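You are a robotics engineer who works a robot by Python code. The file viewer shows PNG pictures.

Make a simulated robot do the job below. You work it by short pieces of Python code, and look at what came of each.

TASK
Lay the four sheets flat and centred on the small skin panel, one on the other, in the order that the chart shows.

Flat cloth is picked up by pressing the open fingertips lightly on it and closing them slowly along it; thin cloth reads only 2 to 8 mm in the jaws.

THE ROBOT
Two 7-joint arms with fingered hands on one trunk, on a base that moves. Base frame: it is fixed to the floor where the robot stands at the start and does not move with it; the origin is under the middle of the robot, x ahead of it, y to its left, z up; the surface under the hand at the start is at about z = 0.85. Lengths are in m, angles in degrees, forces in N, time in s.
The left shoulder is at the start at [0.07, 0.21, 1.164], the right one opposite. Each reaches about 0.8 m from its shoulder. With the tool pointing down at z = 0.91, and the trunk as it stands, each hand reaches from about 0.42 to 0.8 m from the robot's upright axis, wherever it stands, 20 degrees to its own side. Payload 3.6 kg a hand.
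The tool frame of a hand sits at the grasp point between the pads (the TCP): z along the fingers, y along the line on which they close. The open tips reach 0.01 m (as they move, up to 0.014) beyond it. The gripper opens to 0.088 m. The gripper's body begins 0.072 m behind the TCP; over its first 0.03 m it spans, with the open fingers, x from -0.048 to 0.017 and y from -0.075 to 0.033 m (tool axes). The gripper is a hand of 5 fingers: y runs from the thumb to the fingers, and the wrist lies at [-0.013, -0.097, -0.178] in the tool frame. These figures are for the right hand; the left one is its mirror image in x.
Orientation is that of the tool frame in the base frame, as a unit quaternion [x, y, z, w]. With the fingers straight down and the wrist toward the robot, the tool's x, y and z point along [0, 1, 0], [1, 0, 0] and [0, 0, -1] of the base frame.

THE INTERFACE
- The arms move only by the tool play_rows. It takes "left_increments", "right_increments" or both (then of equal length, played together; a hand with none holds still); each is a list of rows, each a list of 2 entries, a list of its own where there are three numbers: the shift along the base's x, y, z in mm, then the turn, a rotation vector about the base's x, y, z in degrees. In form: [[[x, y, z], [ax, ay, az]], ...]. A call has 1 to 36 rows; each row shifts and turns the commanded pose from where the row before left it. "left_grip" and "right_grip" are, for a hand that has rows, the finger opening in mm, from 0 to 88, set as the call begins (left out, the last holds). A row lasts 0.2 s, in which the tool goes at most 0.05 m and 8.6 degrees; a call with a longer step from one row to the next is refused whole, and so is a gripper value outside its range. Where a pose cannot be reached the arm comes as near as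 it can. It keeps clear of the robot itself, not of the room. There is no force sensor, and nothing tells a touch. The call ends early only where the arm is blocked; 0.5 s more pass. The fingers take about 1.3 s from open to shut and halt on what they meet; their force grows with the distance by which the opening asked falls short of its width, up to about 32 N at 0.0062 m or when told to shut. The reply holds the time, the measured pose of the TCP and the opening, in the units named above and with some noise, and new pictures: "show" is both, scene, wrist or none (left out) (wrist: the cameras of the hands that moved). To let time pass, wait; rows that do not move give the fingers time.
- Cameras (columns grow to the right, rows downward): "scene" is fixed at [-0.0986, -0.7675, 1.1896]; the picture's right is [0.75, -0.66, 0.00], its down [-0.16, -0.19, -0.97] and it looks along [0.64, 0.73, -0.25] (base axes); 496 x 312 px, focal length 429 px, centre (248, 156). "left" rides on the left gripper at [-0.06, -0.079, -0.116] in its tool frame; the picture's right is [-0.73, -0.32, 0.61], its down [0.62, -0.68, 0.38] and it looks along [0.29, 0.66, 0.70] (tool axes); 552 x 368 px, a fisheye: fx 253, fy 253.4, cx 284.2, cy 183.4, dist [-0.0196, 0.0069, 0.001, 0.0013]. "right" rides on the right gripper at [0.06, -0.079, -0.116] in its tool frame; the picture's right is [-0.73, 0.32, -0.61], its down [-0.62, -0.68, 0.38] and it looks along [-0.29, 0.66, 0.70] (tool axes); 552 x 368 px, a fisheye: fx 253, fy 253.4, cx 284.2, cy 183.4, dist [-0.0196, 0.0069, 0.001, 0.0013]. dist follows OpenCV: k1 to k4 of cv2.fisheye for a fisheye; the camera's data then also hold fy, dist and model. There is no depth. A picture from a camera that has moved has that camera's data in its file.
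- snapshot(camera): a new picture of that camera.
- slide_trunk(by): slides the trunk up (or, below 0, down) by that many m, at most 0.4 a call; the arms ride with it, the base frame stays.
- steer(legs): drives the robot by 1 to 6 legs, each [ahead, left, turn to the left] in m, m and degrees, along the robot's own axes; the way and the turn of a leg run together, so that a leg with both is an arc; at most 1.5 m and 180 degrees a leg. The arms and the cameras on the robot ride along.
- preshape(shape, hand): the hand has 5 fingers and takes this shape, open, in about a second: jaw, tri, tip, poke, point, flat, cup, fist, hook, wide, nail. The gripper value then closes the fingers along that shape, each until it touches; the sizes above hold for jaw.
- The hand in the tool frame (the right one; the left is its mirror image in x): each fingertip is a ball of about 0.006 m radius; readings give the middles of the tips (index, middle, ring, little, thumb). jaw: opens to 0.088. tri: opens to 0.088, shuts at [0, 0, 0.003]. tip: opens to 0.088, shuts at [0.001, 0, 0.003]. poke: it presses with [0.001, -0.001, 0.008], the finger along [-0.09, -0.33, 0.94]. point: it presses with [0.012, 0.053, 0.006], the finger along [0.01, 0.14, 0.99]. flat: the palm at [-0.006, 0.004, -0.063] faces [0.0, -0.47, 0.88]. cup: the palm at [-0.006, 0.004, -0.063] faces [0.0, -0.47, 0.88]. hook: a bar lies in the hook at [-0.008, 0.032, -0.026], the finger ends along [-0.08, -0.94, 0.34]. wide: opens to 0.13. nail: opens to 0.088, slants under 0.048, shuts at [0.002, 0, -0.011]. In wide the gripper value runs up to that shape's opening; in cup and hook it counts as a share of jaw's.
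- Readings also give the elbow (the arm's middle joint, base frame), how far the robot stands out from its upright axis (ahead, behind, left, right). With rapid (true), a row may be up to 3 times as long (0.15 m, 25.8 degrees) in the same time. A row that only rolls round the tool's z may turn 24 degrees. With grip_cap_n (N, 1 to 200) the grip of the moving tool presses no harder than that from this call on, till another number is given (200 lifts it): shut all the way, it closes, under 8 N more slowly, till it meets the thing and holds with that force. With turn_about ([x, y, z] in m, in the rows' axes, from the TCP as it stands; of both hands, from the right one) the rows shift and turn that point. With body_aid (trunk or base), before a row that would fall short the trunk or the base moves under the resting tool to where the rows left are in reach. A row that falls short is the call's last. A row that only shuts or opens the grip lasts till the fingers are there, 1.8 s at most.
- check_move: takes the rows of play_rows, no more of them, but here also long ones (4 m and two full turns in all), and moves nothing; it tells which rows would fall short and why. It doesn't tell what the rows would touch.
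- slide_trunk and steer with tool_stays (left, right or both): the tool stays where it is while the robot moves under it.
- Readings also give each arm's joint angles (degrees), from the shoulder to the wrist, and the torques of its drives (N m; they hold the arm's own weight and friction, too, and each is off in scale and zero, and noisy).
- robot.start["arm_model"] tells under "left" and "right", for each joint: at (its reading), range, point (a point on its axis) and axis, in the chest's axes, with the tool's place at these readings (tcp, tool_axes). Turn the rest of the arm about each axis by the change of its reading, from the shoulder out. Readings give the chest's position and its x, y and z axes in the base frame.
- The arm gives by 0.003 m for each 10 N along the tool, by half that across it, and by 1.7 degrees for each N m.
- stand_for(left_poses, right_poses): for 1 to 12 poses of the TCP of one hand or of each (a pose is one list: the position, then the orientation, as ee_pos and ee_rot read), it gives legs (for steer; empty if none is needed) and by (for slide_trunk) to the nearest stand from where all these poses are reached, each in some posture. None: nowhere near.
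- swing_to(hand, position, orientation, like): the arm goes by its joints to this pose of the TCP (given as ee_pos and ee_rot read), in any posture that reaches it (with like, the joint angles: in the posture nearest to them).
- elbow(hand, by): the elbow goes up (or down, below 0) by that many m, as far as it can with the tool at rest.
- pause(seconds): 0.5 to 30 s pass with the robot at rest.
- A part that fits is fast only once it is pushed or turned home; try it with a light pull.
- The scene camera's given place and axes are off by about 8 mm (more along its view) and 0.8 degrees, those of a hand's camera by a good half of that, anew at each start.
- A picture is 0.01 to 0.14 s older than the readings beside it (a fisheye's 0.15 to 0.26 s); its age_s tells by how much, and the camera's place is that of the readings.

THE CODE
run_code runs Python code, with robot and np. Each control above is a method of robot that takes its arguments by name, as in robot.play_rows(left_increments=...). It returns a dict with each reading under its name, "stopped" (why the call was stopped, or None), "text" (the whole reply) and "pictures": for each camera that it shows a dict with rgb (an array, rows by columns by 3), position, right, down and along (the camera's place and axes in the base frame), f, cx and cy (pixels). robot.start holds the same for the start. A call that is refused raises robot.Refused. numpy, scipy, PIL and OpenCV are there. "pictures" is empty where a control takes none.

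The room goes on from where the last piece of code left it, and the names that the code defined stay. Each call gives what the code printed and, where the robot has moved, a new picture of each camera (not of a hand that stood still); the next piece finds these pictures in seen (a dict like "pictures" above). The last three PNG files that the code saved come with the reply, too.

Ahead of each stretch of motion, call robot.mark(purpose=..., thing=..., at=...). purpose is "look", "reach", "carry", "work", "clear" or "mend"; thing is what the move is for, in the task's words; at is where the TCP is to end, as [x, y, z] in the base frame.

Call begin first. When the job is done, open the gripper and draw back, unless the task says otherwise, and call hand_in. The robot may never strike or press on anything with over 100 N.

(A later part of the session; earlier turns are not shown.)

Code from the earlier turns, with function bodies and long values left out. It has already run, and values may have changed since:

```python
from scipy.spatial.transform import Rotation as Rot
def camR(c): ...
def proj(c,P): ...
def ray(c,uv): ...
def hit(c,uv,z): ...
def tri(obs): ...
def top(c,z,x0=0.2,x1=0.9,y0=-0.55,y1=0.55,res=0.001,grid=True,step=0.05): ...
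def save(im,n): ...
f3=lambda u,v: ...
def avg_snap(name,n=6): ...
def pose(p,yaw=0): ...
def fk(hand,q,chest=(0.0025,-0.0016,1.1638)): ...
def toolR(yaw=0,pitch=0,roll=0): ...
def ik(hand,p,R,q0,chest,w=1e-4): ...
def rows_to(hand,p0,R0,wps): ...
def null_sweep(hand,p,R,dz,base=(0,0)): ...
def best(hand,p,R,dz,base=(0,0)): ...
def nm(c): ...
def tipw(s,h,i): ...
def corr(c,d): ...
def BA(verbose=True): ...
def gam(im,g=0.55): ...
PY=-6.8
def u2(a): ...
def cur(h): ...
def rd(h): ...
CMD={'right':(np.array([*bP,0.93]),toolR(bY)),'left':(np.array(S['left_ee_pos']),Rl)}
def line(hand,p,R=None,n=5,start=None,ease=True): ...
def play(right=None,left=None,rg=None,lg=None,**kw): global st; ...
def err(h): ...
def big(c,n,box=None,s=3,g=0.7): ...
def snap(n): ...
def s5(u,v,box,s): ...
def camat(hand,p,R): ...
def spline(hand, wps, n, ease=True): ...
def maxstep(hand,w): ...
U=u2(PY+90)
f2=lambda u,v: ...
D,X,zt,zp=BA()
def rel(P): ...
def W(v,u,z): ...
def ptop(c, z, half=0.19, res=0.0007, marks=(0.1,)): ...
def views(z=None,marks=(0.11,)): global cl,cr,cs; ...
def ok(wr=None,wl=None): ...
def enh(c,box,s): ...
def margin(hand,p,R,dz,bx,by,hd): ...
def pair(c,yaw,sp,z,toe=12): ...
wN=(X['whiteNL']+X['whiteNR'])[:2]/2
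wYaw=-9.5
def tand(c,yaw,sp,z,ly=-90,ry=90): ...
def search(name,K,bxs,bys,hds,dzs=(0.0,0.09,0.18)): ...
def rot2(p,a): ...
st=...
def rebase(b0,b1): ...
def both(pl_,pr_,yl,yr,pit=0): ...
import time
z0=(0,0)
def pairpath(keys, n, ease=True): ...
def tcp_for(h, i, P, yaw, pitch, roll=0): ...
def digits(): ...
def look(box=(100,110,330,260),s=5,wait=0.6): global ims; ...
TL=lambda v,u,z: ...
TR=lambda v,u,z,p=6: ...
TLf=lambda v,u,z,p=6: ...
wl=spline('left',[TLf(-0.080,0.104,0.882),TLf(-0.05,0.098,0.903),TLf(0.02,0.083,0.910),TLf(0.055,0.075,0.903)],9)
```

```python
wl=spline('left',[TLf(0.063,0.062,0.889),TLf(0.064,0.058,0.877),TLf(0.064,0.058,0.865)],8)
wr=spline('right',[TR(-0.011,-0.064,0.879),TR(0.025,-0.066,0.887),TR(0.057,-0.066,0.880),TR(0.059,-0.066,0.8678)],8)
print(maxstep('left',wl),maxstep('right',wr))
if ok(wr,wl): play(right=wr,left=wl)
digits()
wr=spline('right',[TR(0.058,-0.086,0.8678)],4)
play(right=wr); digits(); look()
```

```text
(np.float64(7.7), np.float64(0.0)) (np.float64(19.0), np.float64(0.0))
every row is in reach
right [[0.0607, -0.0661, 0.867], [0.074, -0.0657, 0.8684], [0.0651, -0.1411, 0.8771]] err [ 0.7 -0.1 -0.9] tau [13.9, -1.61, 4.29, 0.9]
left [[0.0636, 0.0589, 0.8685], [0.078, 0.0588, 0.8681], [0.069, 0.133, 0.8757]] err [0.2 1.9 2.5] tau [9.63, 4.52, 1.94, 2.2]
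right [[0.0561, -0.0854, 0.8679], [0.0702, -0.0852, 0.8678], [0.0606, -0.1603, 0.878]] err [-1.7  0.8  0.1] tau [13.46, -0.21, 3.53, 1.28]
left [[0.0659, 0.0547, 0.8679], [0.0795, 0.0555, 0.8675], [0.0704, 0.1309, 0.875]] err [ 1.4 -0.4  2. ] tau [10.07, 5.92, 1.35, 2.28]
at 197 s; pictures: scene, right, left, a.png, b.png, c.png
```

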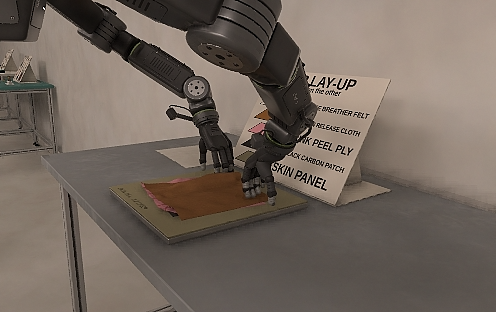

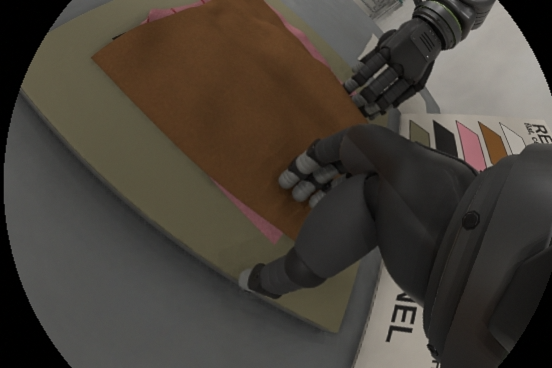

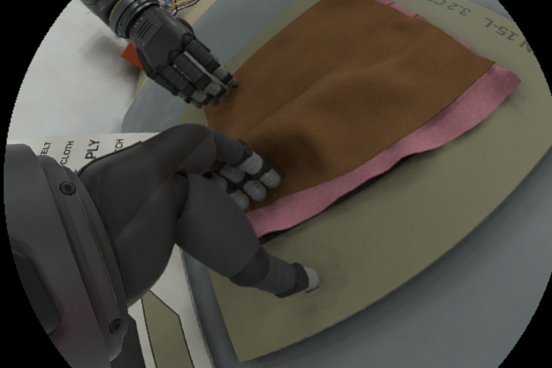

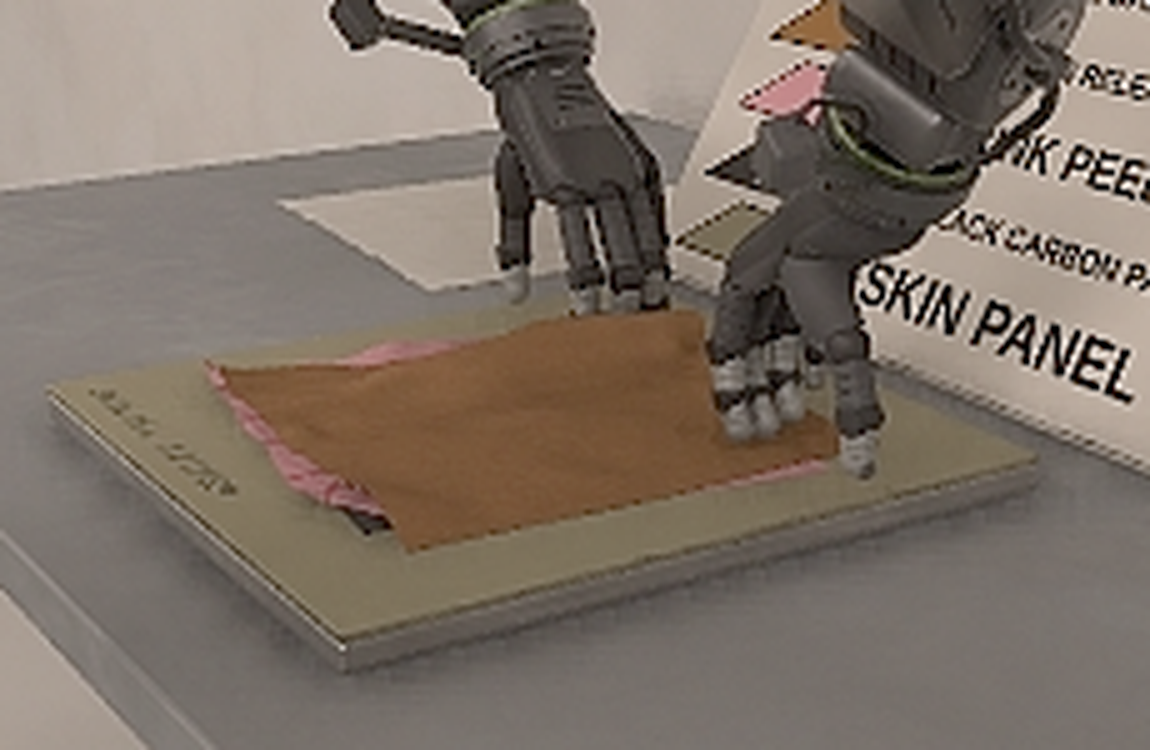

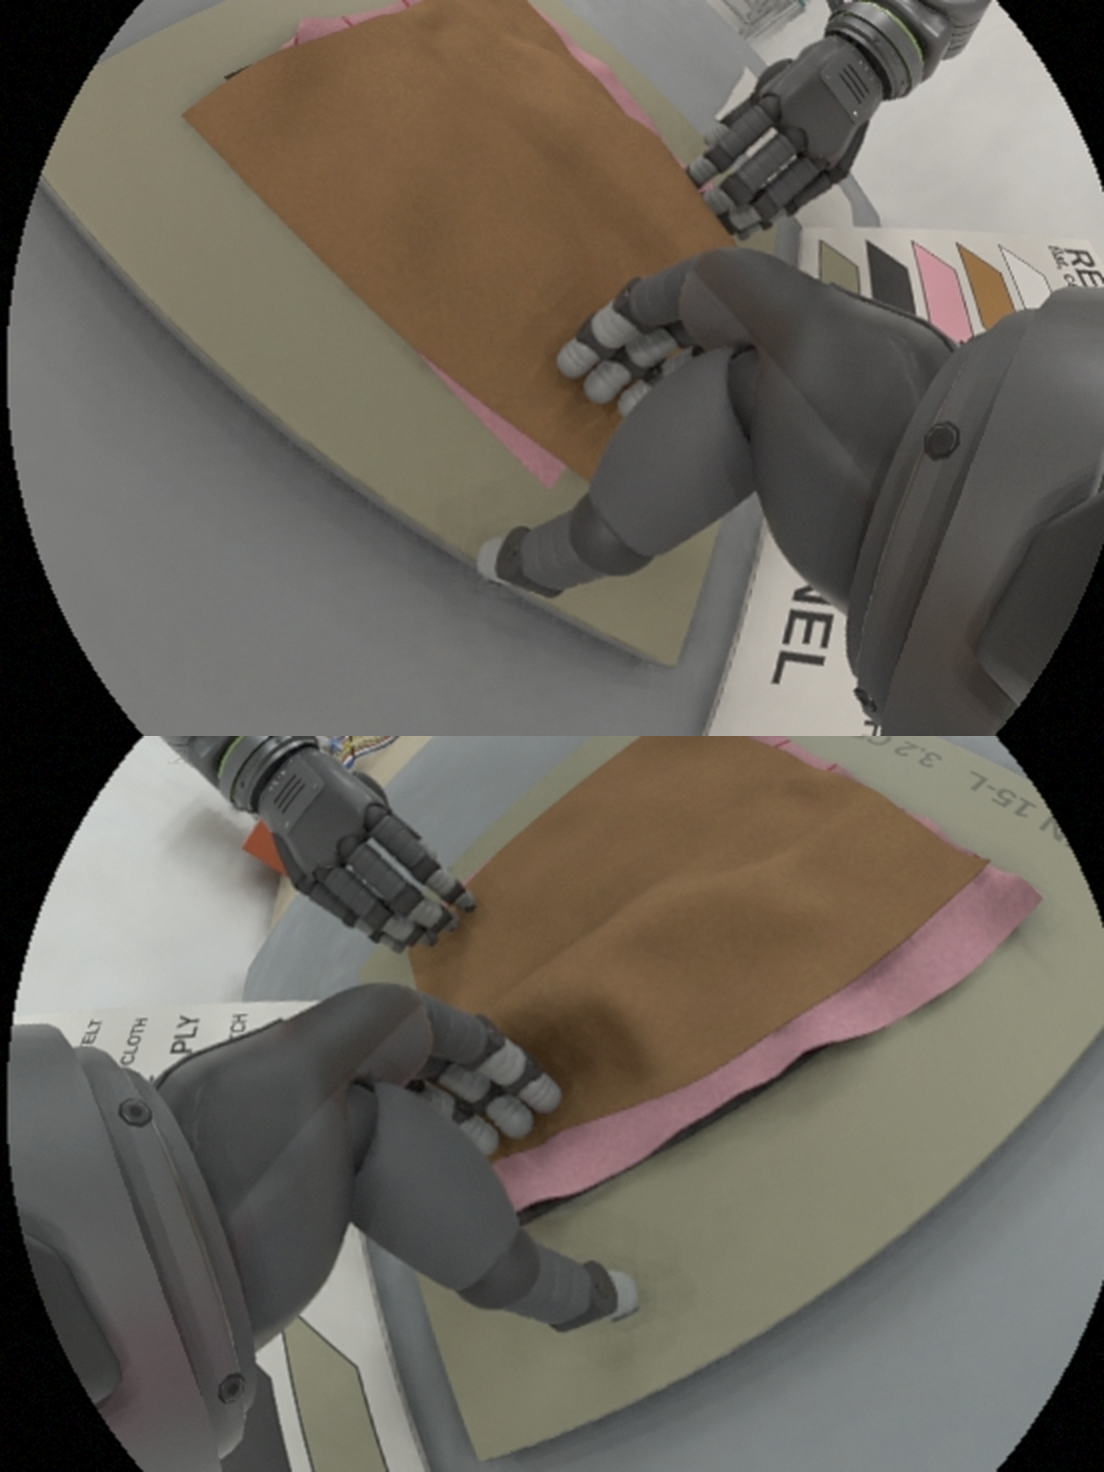

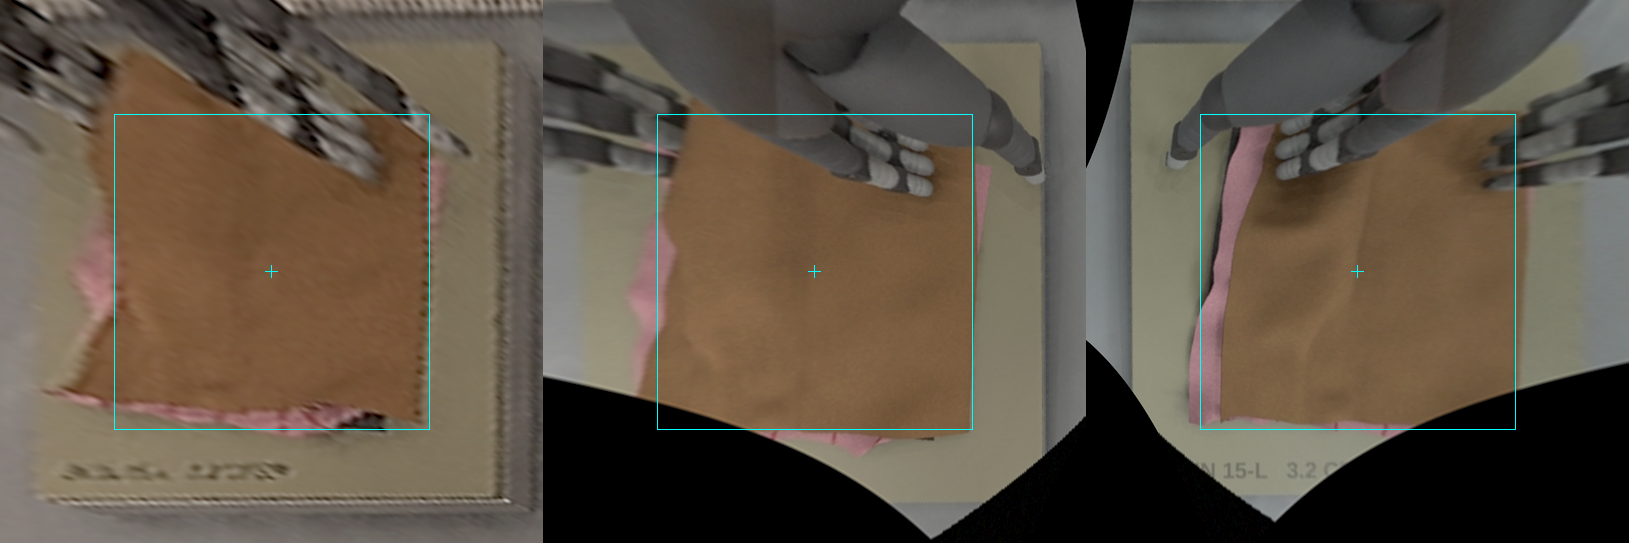

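```python
wr=spline('right',[TR(0.058,-0.086,0.8645)],2)
wl=spline('left',[TLf(0.064,0.058,0.8672)],2)
play(right=wr,left=wl); digits()
wl=spline('left',[TLf(0.066,0.096,0.8674)],7)
play(left=wl); digits(); look()
```

```text
right [[0.0585, -0.0854, 0.8664], [0.0728, -0.0854, 0.868], [0.0633, -0.16, 0.8764]] err [1.  0.8 2. ] tau [11.59, -0.09, 2.73, -0.01]
left [[0.0647, 0.0572, 0.8692], [0.0795, 0.0585, 0.8687], [0.0692, 0.1332, 0.8765]] err [1.5 1.1 1.6] tau [9.19, 6.22, 1.65, 3.02]
right [[0.0591, -0.0843, 0.8672], [0.0731, -0.0852, 0.868], [0.0634, -0.1598, 0.8762]] err [1.2 1.  1.9] tau [12.01, 0.5, 2.15, -0.11]
left [[0.0665, 0.0955, 0.8688], [0.0791, 0.0989, 0.8687], [0.0706, 0.1723, 0.8759]] err [0.9 2.5 0.9] tau [11.21, 8.94, 2.12, 1.77]
at 201 s; pictures: scene, left, a.png, b.png, c.png
```

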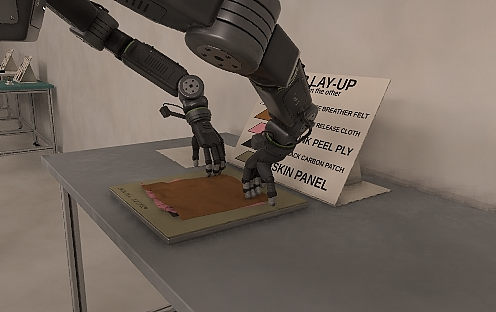

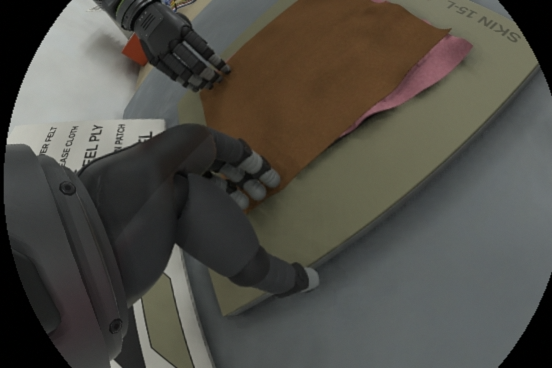

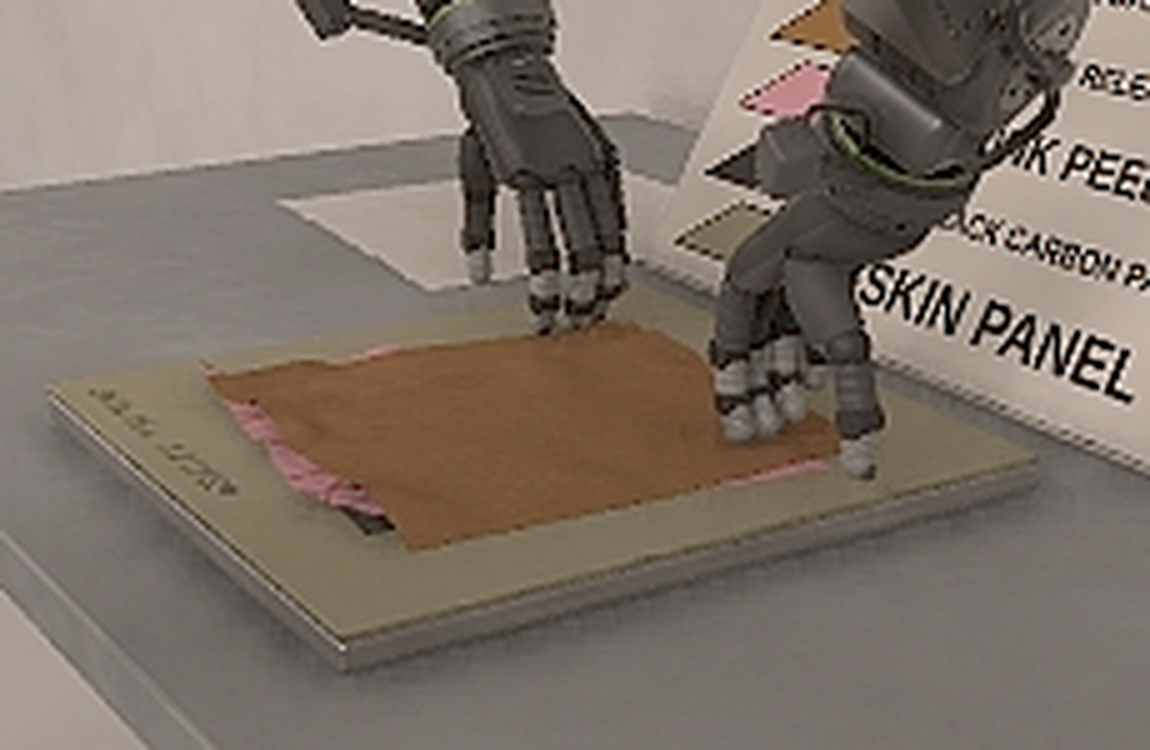

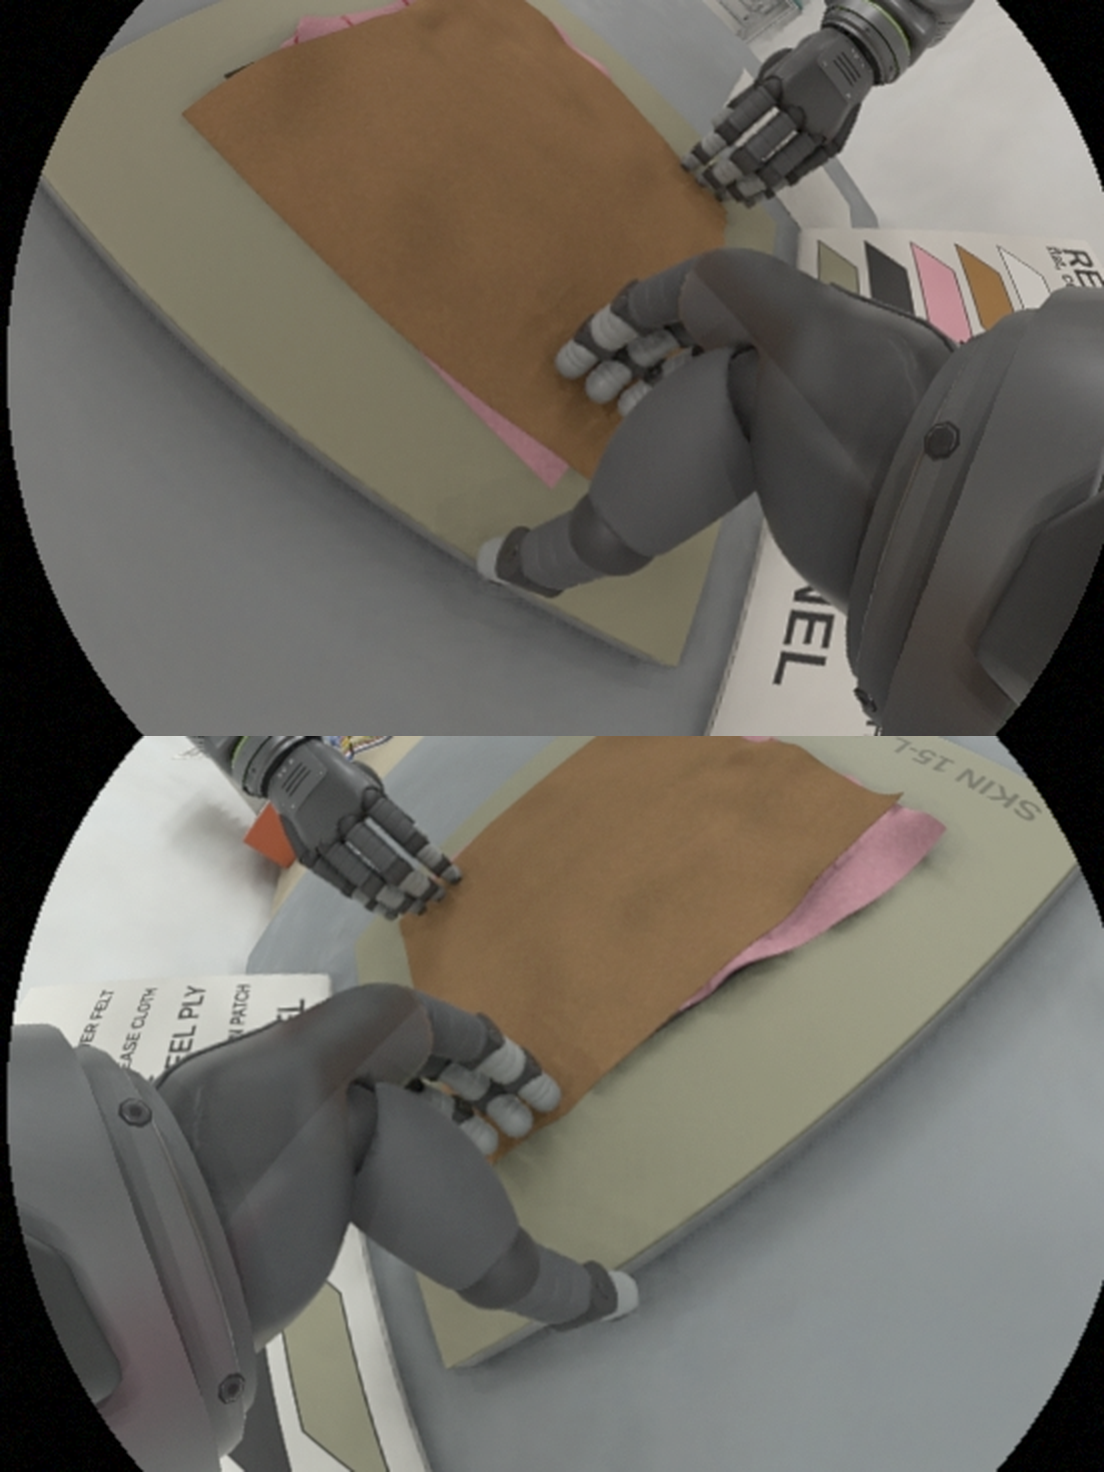

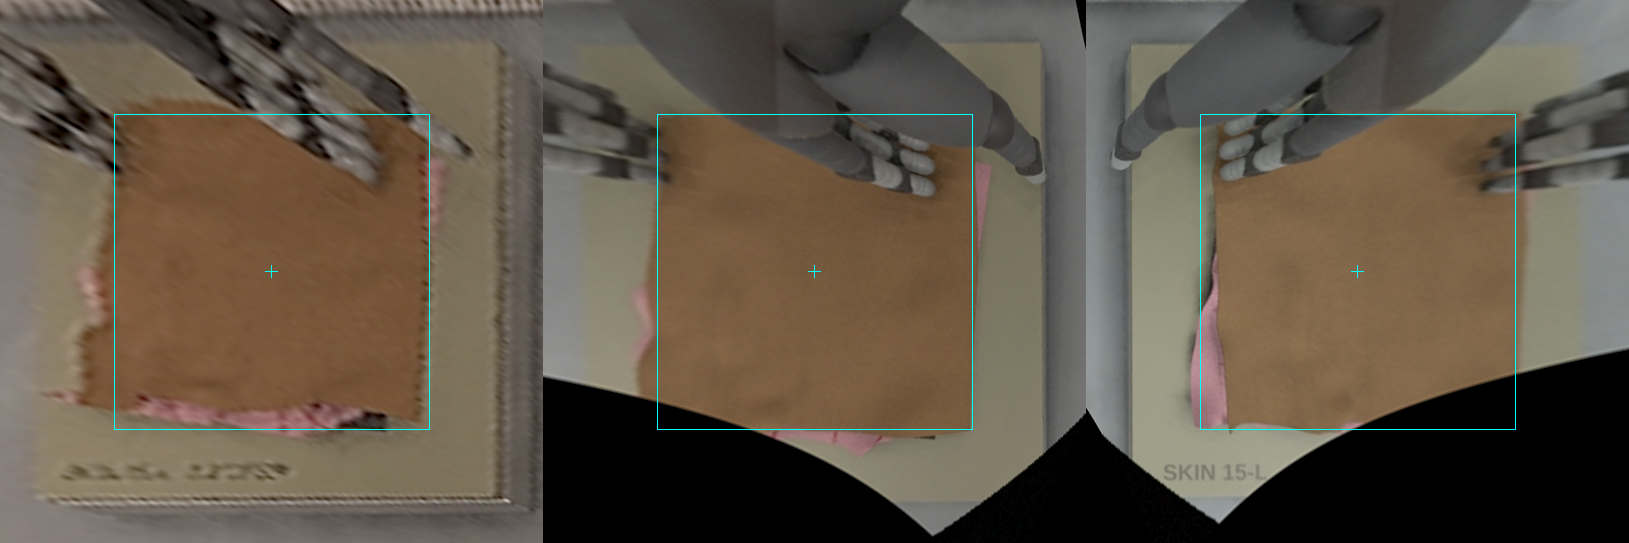

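```python
robot.mark(purpose='clear',thing='brown release cloth',at=[float(x) for x in TR(-0.07,-0.075,0.93)[0]])
wl=spline('left',[TLf(0.066,0.096,0.882),TLf(0.03,0.096,0.915),TLf(-0.05,0.10,0.935,0)],10)
wr=[CMD['right']]+spline('right',[TR(0.058,-0.086,0.882),TR(0.02,-0.086,0.915),TR(-0.05,-0.085,0.935,0)],9)
print(maxstep('left',wl),maxstep('right',wr))
if ok(wr,wl): play(right=wr,left=wl)
digits(); time.sleep(1.0)
cr=corr(avg_snap('right',4)[0],D[2]); cl=corr(avg_snap('left',4)[0],D[1]); cs=corr(avg_snap('scene',4)[0],D[0])
big(cs,'a.png',box=(125,160,290,235),s=8); save(np.vstack([big(cr,None,s=2),big(cl,None,s=2)]),'b.png'); save(np.hstack([ptop(c,0.868,marks=(0.11,)) for c in (cs,cr,cl)]),'c.png')
```

```text
(np.float64(20.8), np.float64(1.5)) (np.float64(23.2), np.float64(1.7))
every row is in reach
right [[-0.0503, -0.0855, 0.9348], [-0.0363, -0.0865, 0.9355], [-0.0462, -0.1615, 0.9367]] err [-0.4 -0.5 -0.2] tau [11.85, 0.27, 5.32, 1.33]
left [[-0.051, 0.1026, 0.9359], [-0.0369, 0.1025, 0.9343], [-0.0456, 0.178, 0.9348]] err [1.  2.9 0.2] tau [6.63, 8.85, 2.6, 3.71]
at 203 s; pictures: scene, right, left, a.png, b.png, c.png
```

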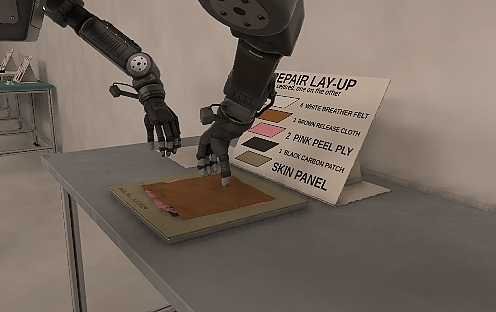

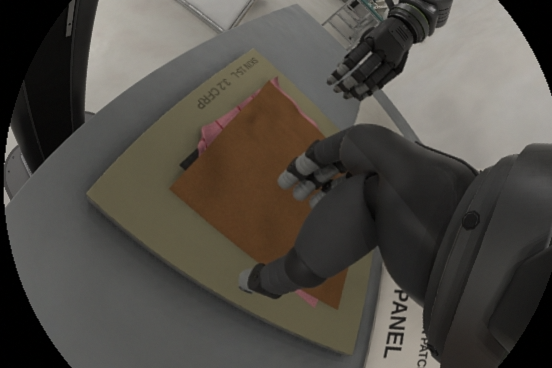

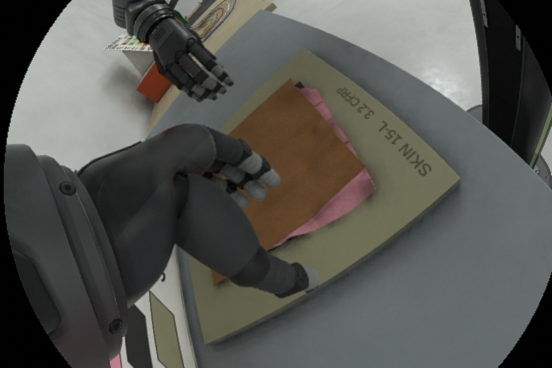

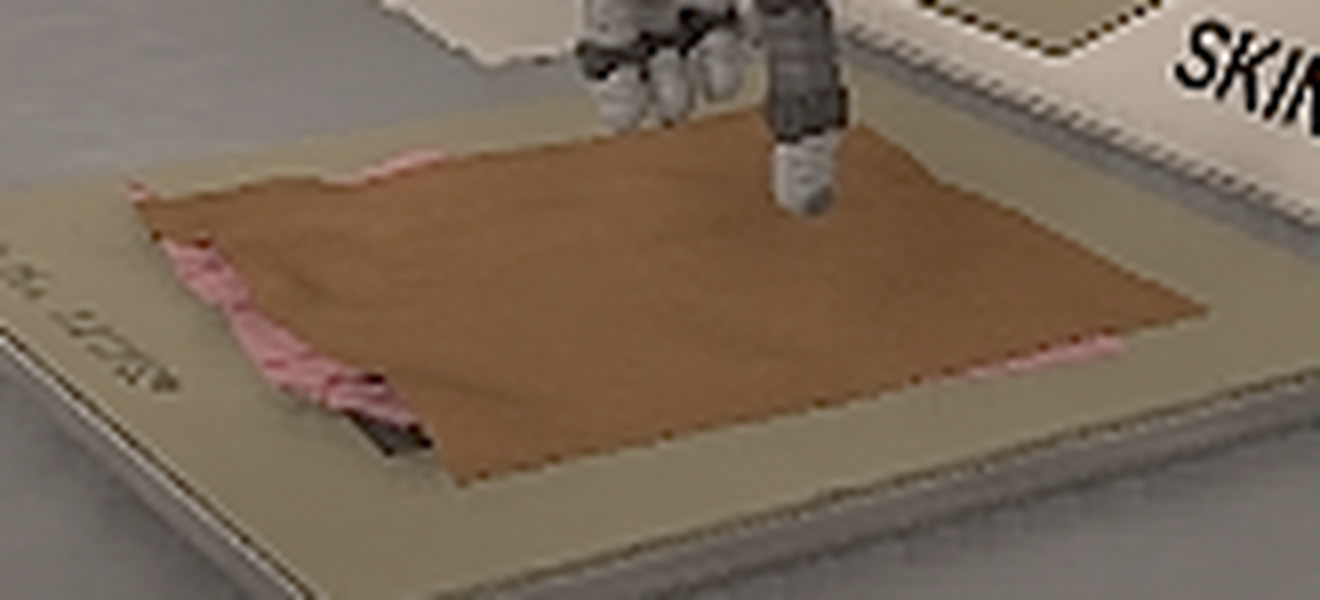

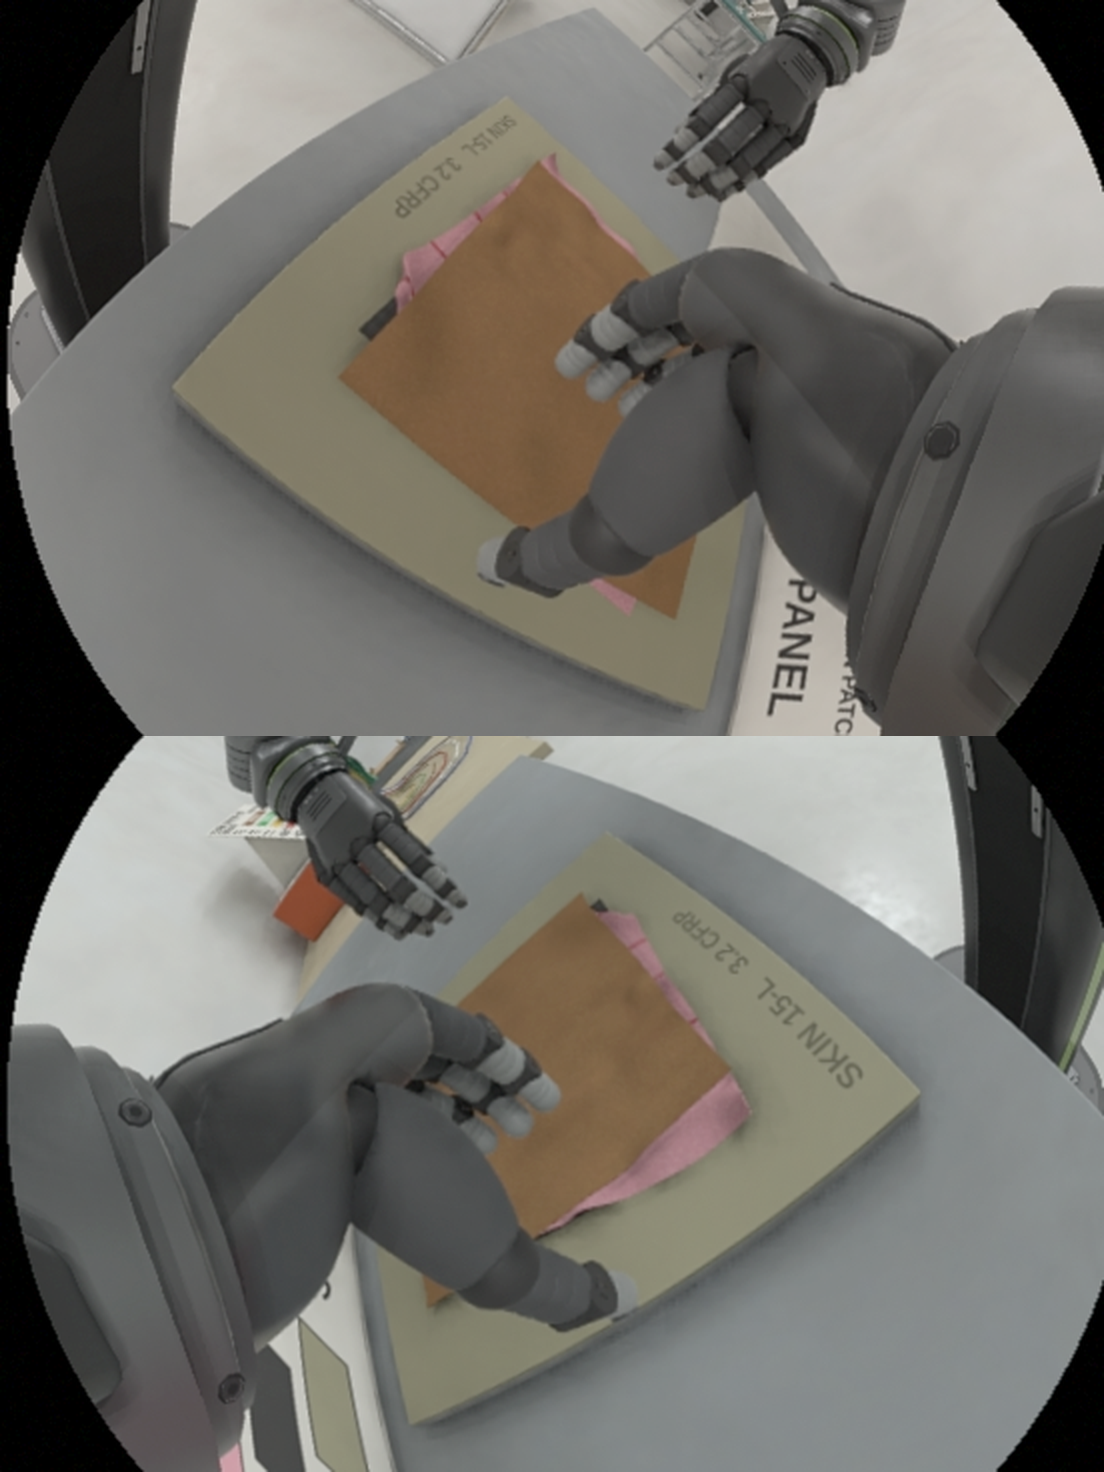

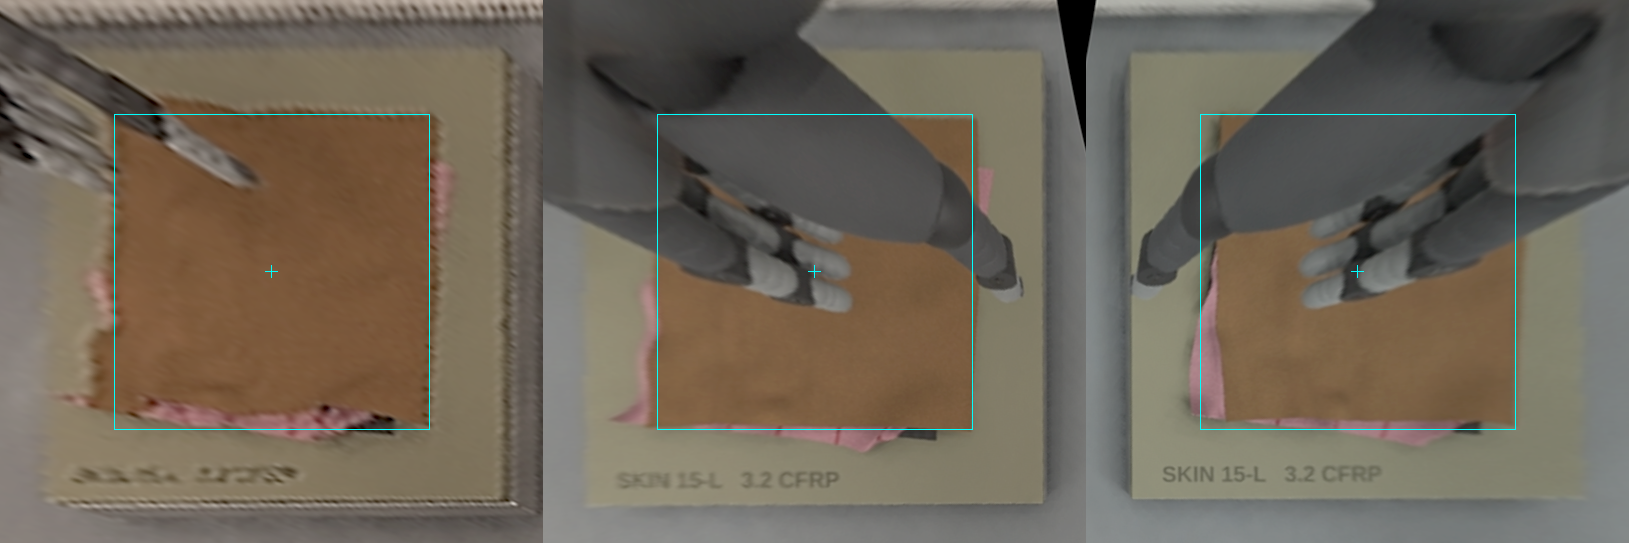

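```python
B=(125,160)
for n,s_,r_,l_ in [('pink NL',(122,180),(555,153),(751,376)),('brown NL',(135,202),(541,160),(730,340)),('brown NR',(457,488),(339,376),(583,157)),('black NR',(388,455),(359,331),(600,163)),('pink E',(275,385),(404,254),(635,178)),('brown FR',(1212,310),(676,619),None),('pink FR',(1128,350),(632,614),None)]:
    o=[(cs,s5(*s_,B,8)),(cr,s5(*r_,z0,2))]+([(cl,s5(*l_,z0,2))] if l_ else [])
    P,r=tri(o); print(n,rel(P),r)
save(enh(cr,(160,65,300,200),8),'a.png'); save(enh(cl,(260,65,390,260),6),'b.png'); save(enh(cs,(135,175,195,225),16),'c.png')
```

```text
pink NL [-0.1013  0.1217  0.8787] [array([-0.6, -0.3]), array([0.6, 1.5]), array([ 0.9, -1. ])]
brown NL [-0.1044  0.1018  0.8783] [array([-0.4, -0.4]), array([0.9, 1.8]), array([ 1.9, -1.6])]
brown NR [-0.1093 -0.1087  0.867 ] [array([-0.9,  0.1]), array([1.7, 2.3]), array([ 0.3, -0.6])]
black NR [-0.1151 -0.0853  0.868 ] [array([-0.6,  0.3]), array([1.8, 1.6]), array([ 0.3, -0.9])]
pink E [-0.1234 -0.0381  0.8722] [array([-0.7,  0.2]), array([1.5, 1.7]), array([ 0.2, -0.9])]
brown FR [ 0.1112 -0.1122  0.8663] [array([-0.3,  0.3]), array([0.7, 0.3])]
pink FR [ 0.0758 -0.1227  0.8661] [array([-0.2,  0.1]), array([0.4, 0.2])]
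at 203 s; pictures: a.png, b.png, c.png
```

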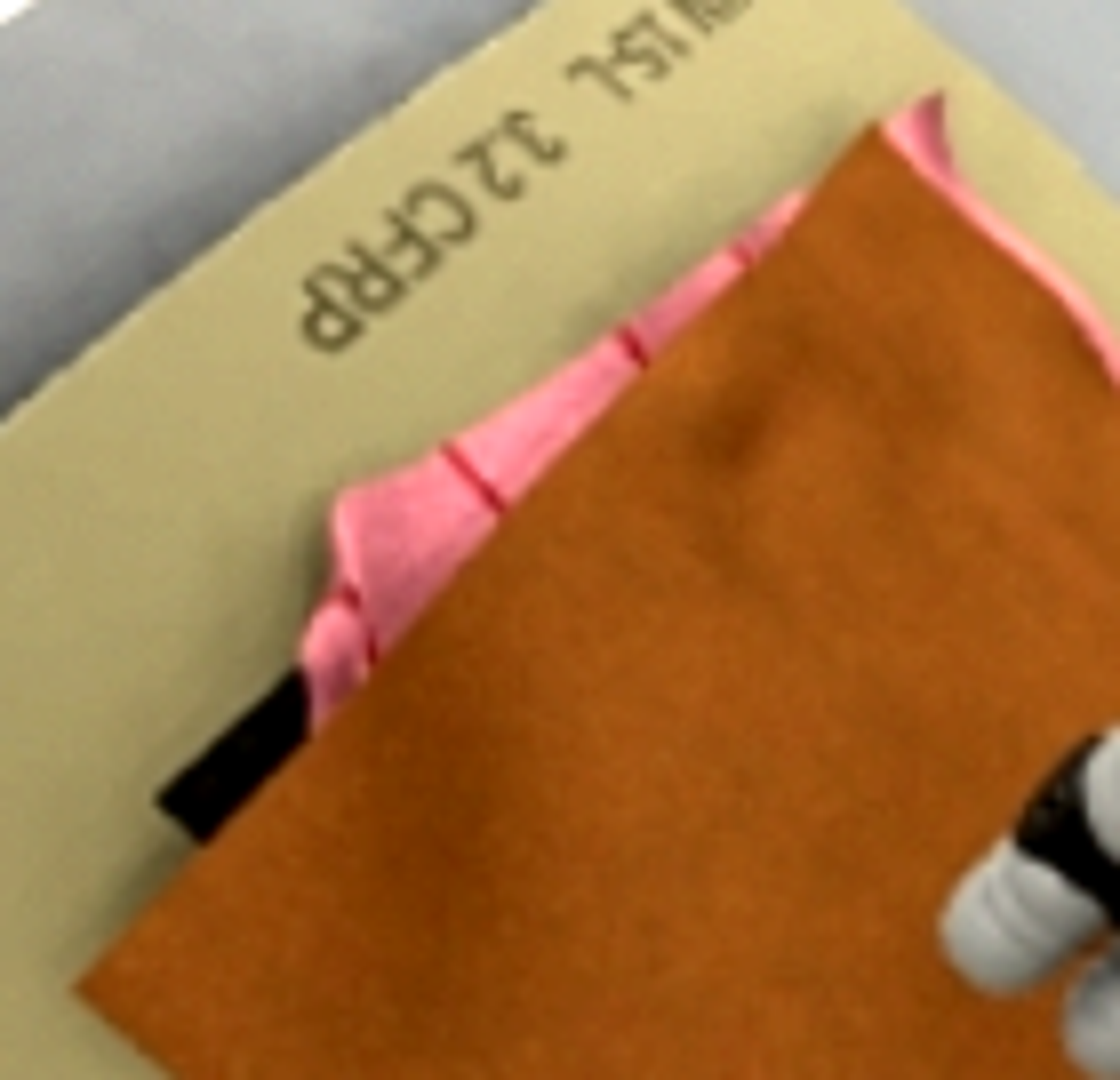

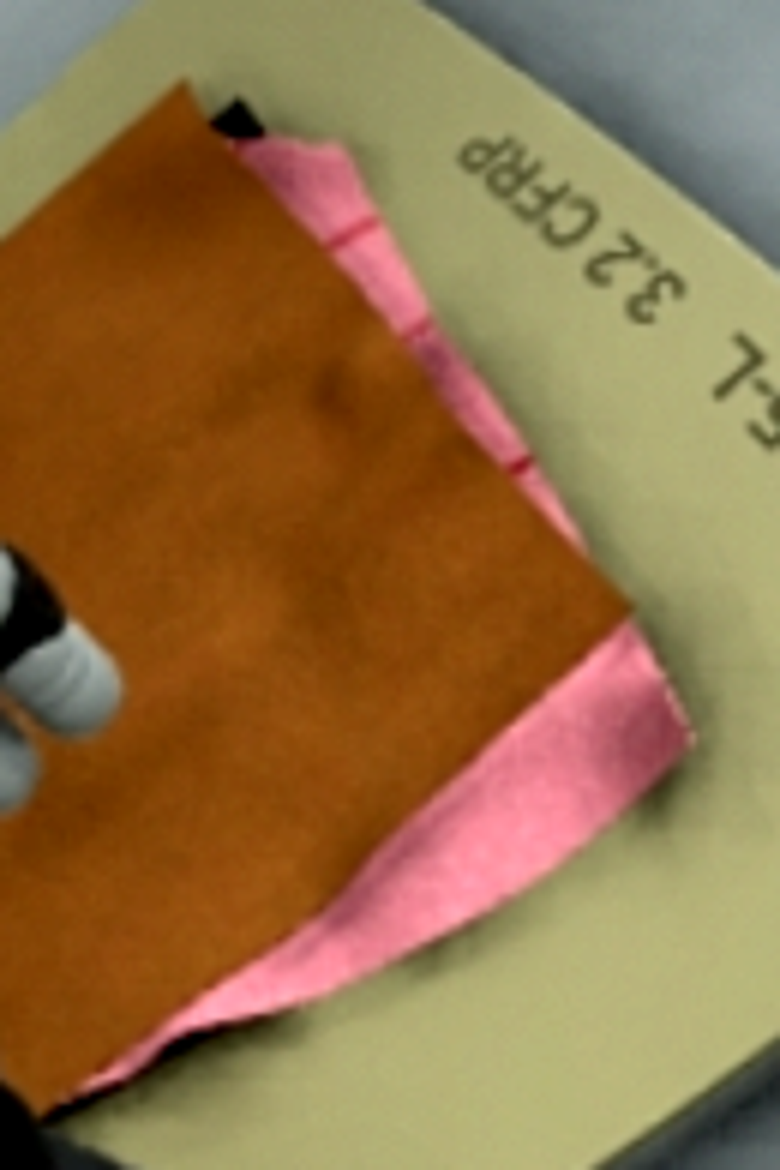

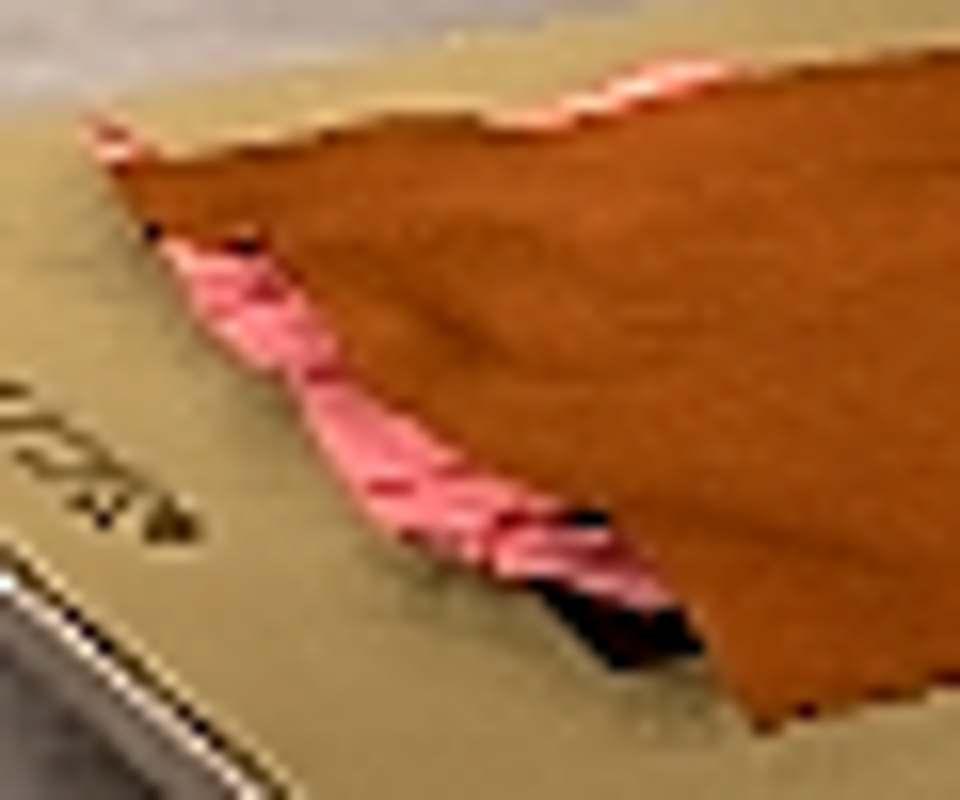

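```python
print(wN,wYaw, st['robot x, y, heading'], st['stands out'])
wF=u2(wYaw); 
def keysW(toe,tilt=25):
    K=[]
    K+=pair(np.array(wN[:2])+0.053*wF,wYaw,0.19,0.858,toe)
    K+=pair(np.array(wN[:2])+0.06*wF,wYaw,0.19,1.06,toe)
    K+=pair(W(0.125,0,0),PY,0.19,1.05,toe)
    K+=pair(W(-0.065,0,0),PY,0.19,0.882,toe)
    K+=[(h,p,Rot.from_rotvec(np.radians(tilt)*np.r_[U,0]).as_matrix()@R) for h,p,R in pair(W(-0.03,0,0),PY,0.19,0.9,toe)]
    return K
for toe in (0,8,15):
    search('toe %d'%toe,keysW(toe),(-0.1,-0.05,0,0.03),(0.05,0.1,0.15,0.2,0.25),(-20,-10,0,10),dzs=(0.09,0.18))
```

```text
[0.55006223 0.32718902] -9.5 [0.0003, 0.001, -19.7] [0.479, 0.267, 0.571, 0.42]
toe 0
   (12.0, -0.05, 0.2, 0, 0.09, [38, 21, 35, 23, 13, 30, 12, 17, 16, 24])
   (11.6, -0.05, 0.25, -10, 0.09, [45, 12, 31, 19, 17, 34, 12, 27, 19, 27])
   (11.3, 0, 0.15, 10, 0.18, [17, 25, 41, 17, 12, 26, 11, 19, 14, 28])
   (10.4, 0, 0.2, -10, 0.09, [44, 13, 30, 15, 23, 29, 10, 14, 21, 23])
   (9.9, 0, 0.2, 0, 0.18, [38, 21, 38, 22, 15, 34, 10, 25, 15, 32])
  .18 (11.3, 0, 0.15, 10, 0.18, [17, 25, 41, 17, 12, 26, 11, 19, 14, 28])
  .18 (9.9, 0, 0.2, 0, 0.18, [38, 21, 38, 22, 15, 34, 10, 25, 15, 32])
  .18 (9.2, 0.03, 0.1, 10, 0.18, [29, 18, 41, 18, 20, 19, 9, 10, 20, 21])
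toe 8
   (15.5, -0.05, 0.2, 0, 0.09, [36, 24, 36, 25, 15, 31, 16, 18, 19, 26])
   (14.5, -0.05, 0.25, -10, 0.09, [47, 15, 33, 21, 20, 37, 16, 28, 21, 30])
   (12.3, -0.05, 0.15, 0, 0.09, [32, 12, 37, 19, 24, 29, 17, 15, 25, 26])
   (12.3, 0.03, 0.1, 10, 0.18, [24, 22, 42, 20, 23, 20, 12, 15, 24, 22])
   (12.2, 0, 0.2, 0, 0.18, [36, 24, 39, 24, 18, 36, 12, 26, 19, 37])
  .18 (12.3, 0.03, 0.1, 10, 0.18, [24, 22, 42, 20, 23, 20, 12, 15, 24, 22])
  .18 (12.2, 0, 0.2, 0, 0.18, [36, 24, 39, 24, 18, 36, 12, 26, 19, 37])
  .18 (12.1, 0.03, 0.15, 10, 0.18, [30, 25, 41, 20, 16, 22, 12, 17, 17, 24])
toe 15
   (17.1, -0.05, 0.2, 0, 0.09, [32, 26, 36, 28, 17, 32, 18, 20, 21, 29])
   (16.5, 0, 0.2, 0, 0.18, [33, 26, 41, 28, 21, 39, 17, 27, 21, 40])
   (16.4, -0.05, 0.25, -10, 0.09, [48, 16, 35, 23, 22, 38, 18, 30, 24, 31])
   (15.3, 0, 0.25, -10, 0.18, [48, 18, 39, 27, 23, 42, 15, 36, 23, 38])
   (15.3, 0.03, 0.1, 10, 0.18, [19, 25, 43, 22, 26, 21, 16, 15, 26, 23])
  .18 (16.5, 0, 0.2, 0, 0.18, [33, 26, 41, 28, 21, 39, 17, 27, 21, 40])
  .18 (15.3, 0, 0.25, -10, 0.18, [48, 18, 39, 27, 23, 42, 15, 36, 23, 38])
  .18 (15.3, 0.03, 0.1, 10, 0.18, [19, 25, 43, 22, 26, 21, 16, 15, 26, 23])
at 203 s; pictures: none, as the robot has not moved
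```

```python
print('table NL corner',hit(cs,(42,157),0.851),'edge',hit(cs,(190,305),0.851))
b0=st['robot x, y, heading']
robot.mark(purpose='reach',thing='white breather felt',at=[0.587,0.227,0.86])
st=robot.steer(legs=[[-0.0344,0.198,19.7]])
b1=st['robot x, y, heading']; print(b0,b1,st['stopped'])
rebase(b0,b1); err('right'); err('left')
cs=corr(snap('scene'),D[0]); cr=corr(snap('right'),D[2]); cl=corr(snap('left'),D[1])
big(cs,'a.png',s=2); save(np.vstack([big(cr,None,s=2),big(cl,None,s=2)]),'b.png')
```

```text
table NL corner [0.2678933  0.59133968 0.851     ] edge [ 0.17896108 -0.33535953  0.851     ]
[0.0003, 0.001, -19.7] [-0.0001, 0.1988, -0.8] None
right t 204.9 cmd [0.3908 0.1798 0.9444] err mm [ 1.3 -4.8  0.7] rot [ 0.2 -0.1  0.4] w 0.062 tau [12.65, -0.21, 4.97, 1.78, 0.26, 0.41, 0.05]
   tips [[4.7, 37.4, 3.4], [-9.3, 36.5, 2.7], [-23.0, 36.5, 0.3], [-36.1, 37.8, -11.3], [0.2, -38.6, 1.5]] lowest z [np.float64(0.9358), np.float64(0.9366), np.float64(0.939), np.float64(0.9506), np.float64(0.9375)]
left t 204.9 cmd [0.3353 0.4325 0.9434] err mm [-1.4 -1.3 -0.1] rot [-0.2 -0.   0.7] w 0.0617 tau [6.73, 8.99, 2.71, 3.38, 0.19, 0.11, 0.22]
   tips [[-5.0, 36.8, 2.0], [9.1, 36.9, 3.6], [22.7, 38.8, 0.1], [36.4, 37.7, -11.1], [0.5, -38.6, 2.5]] lowest z [np.float64(0.9354), np.float64(0.9338), np.float64(0.9373), np.float64(0.9485), np.float64(0.9346)]
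at 205 s; pictures: scene, right, left, a.png, b.png
```

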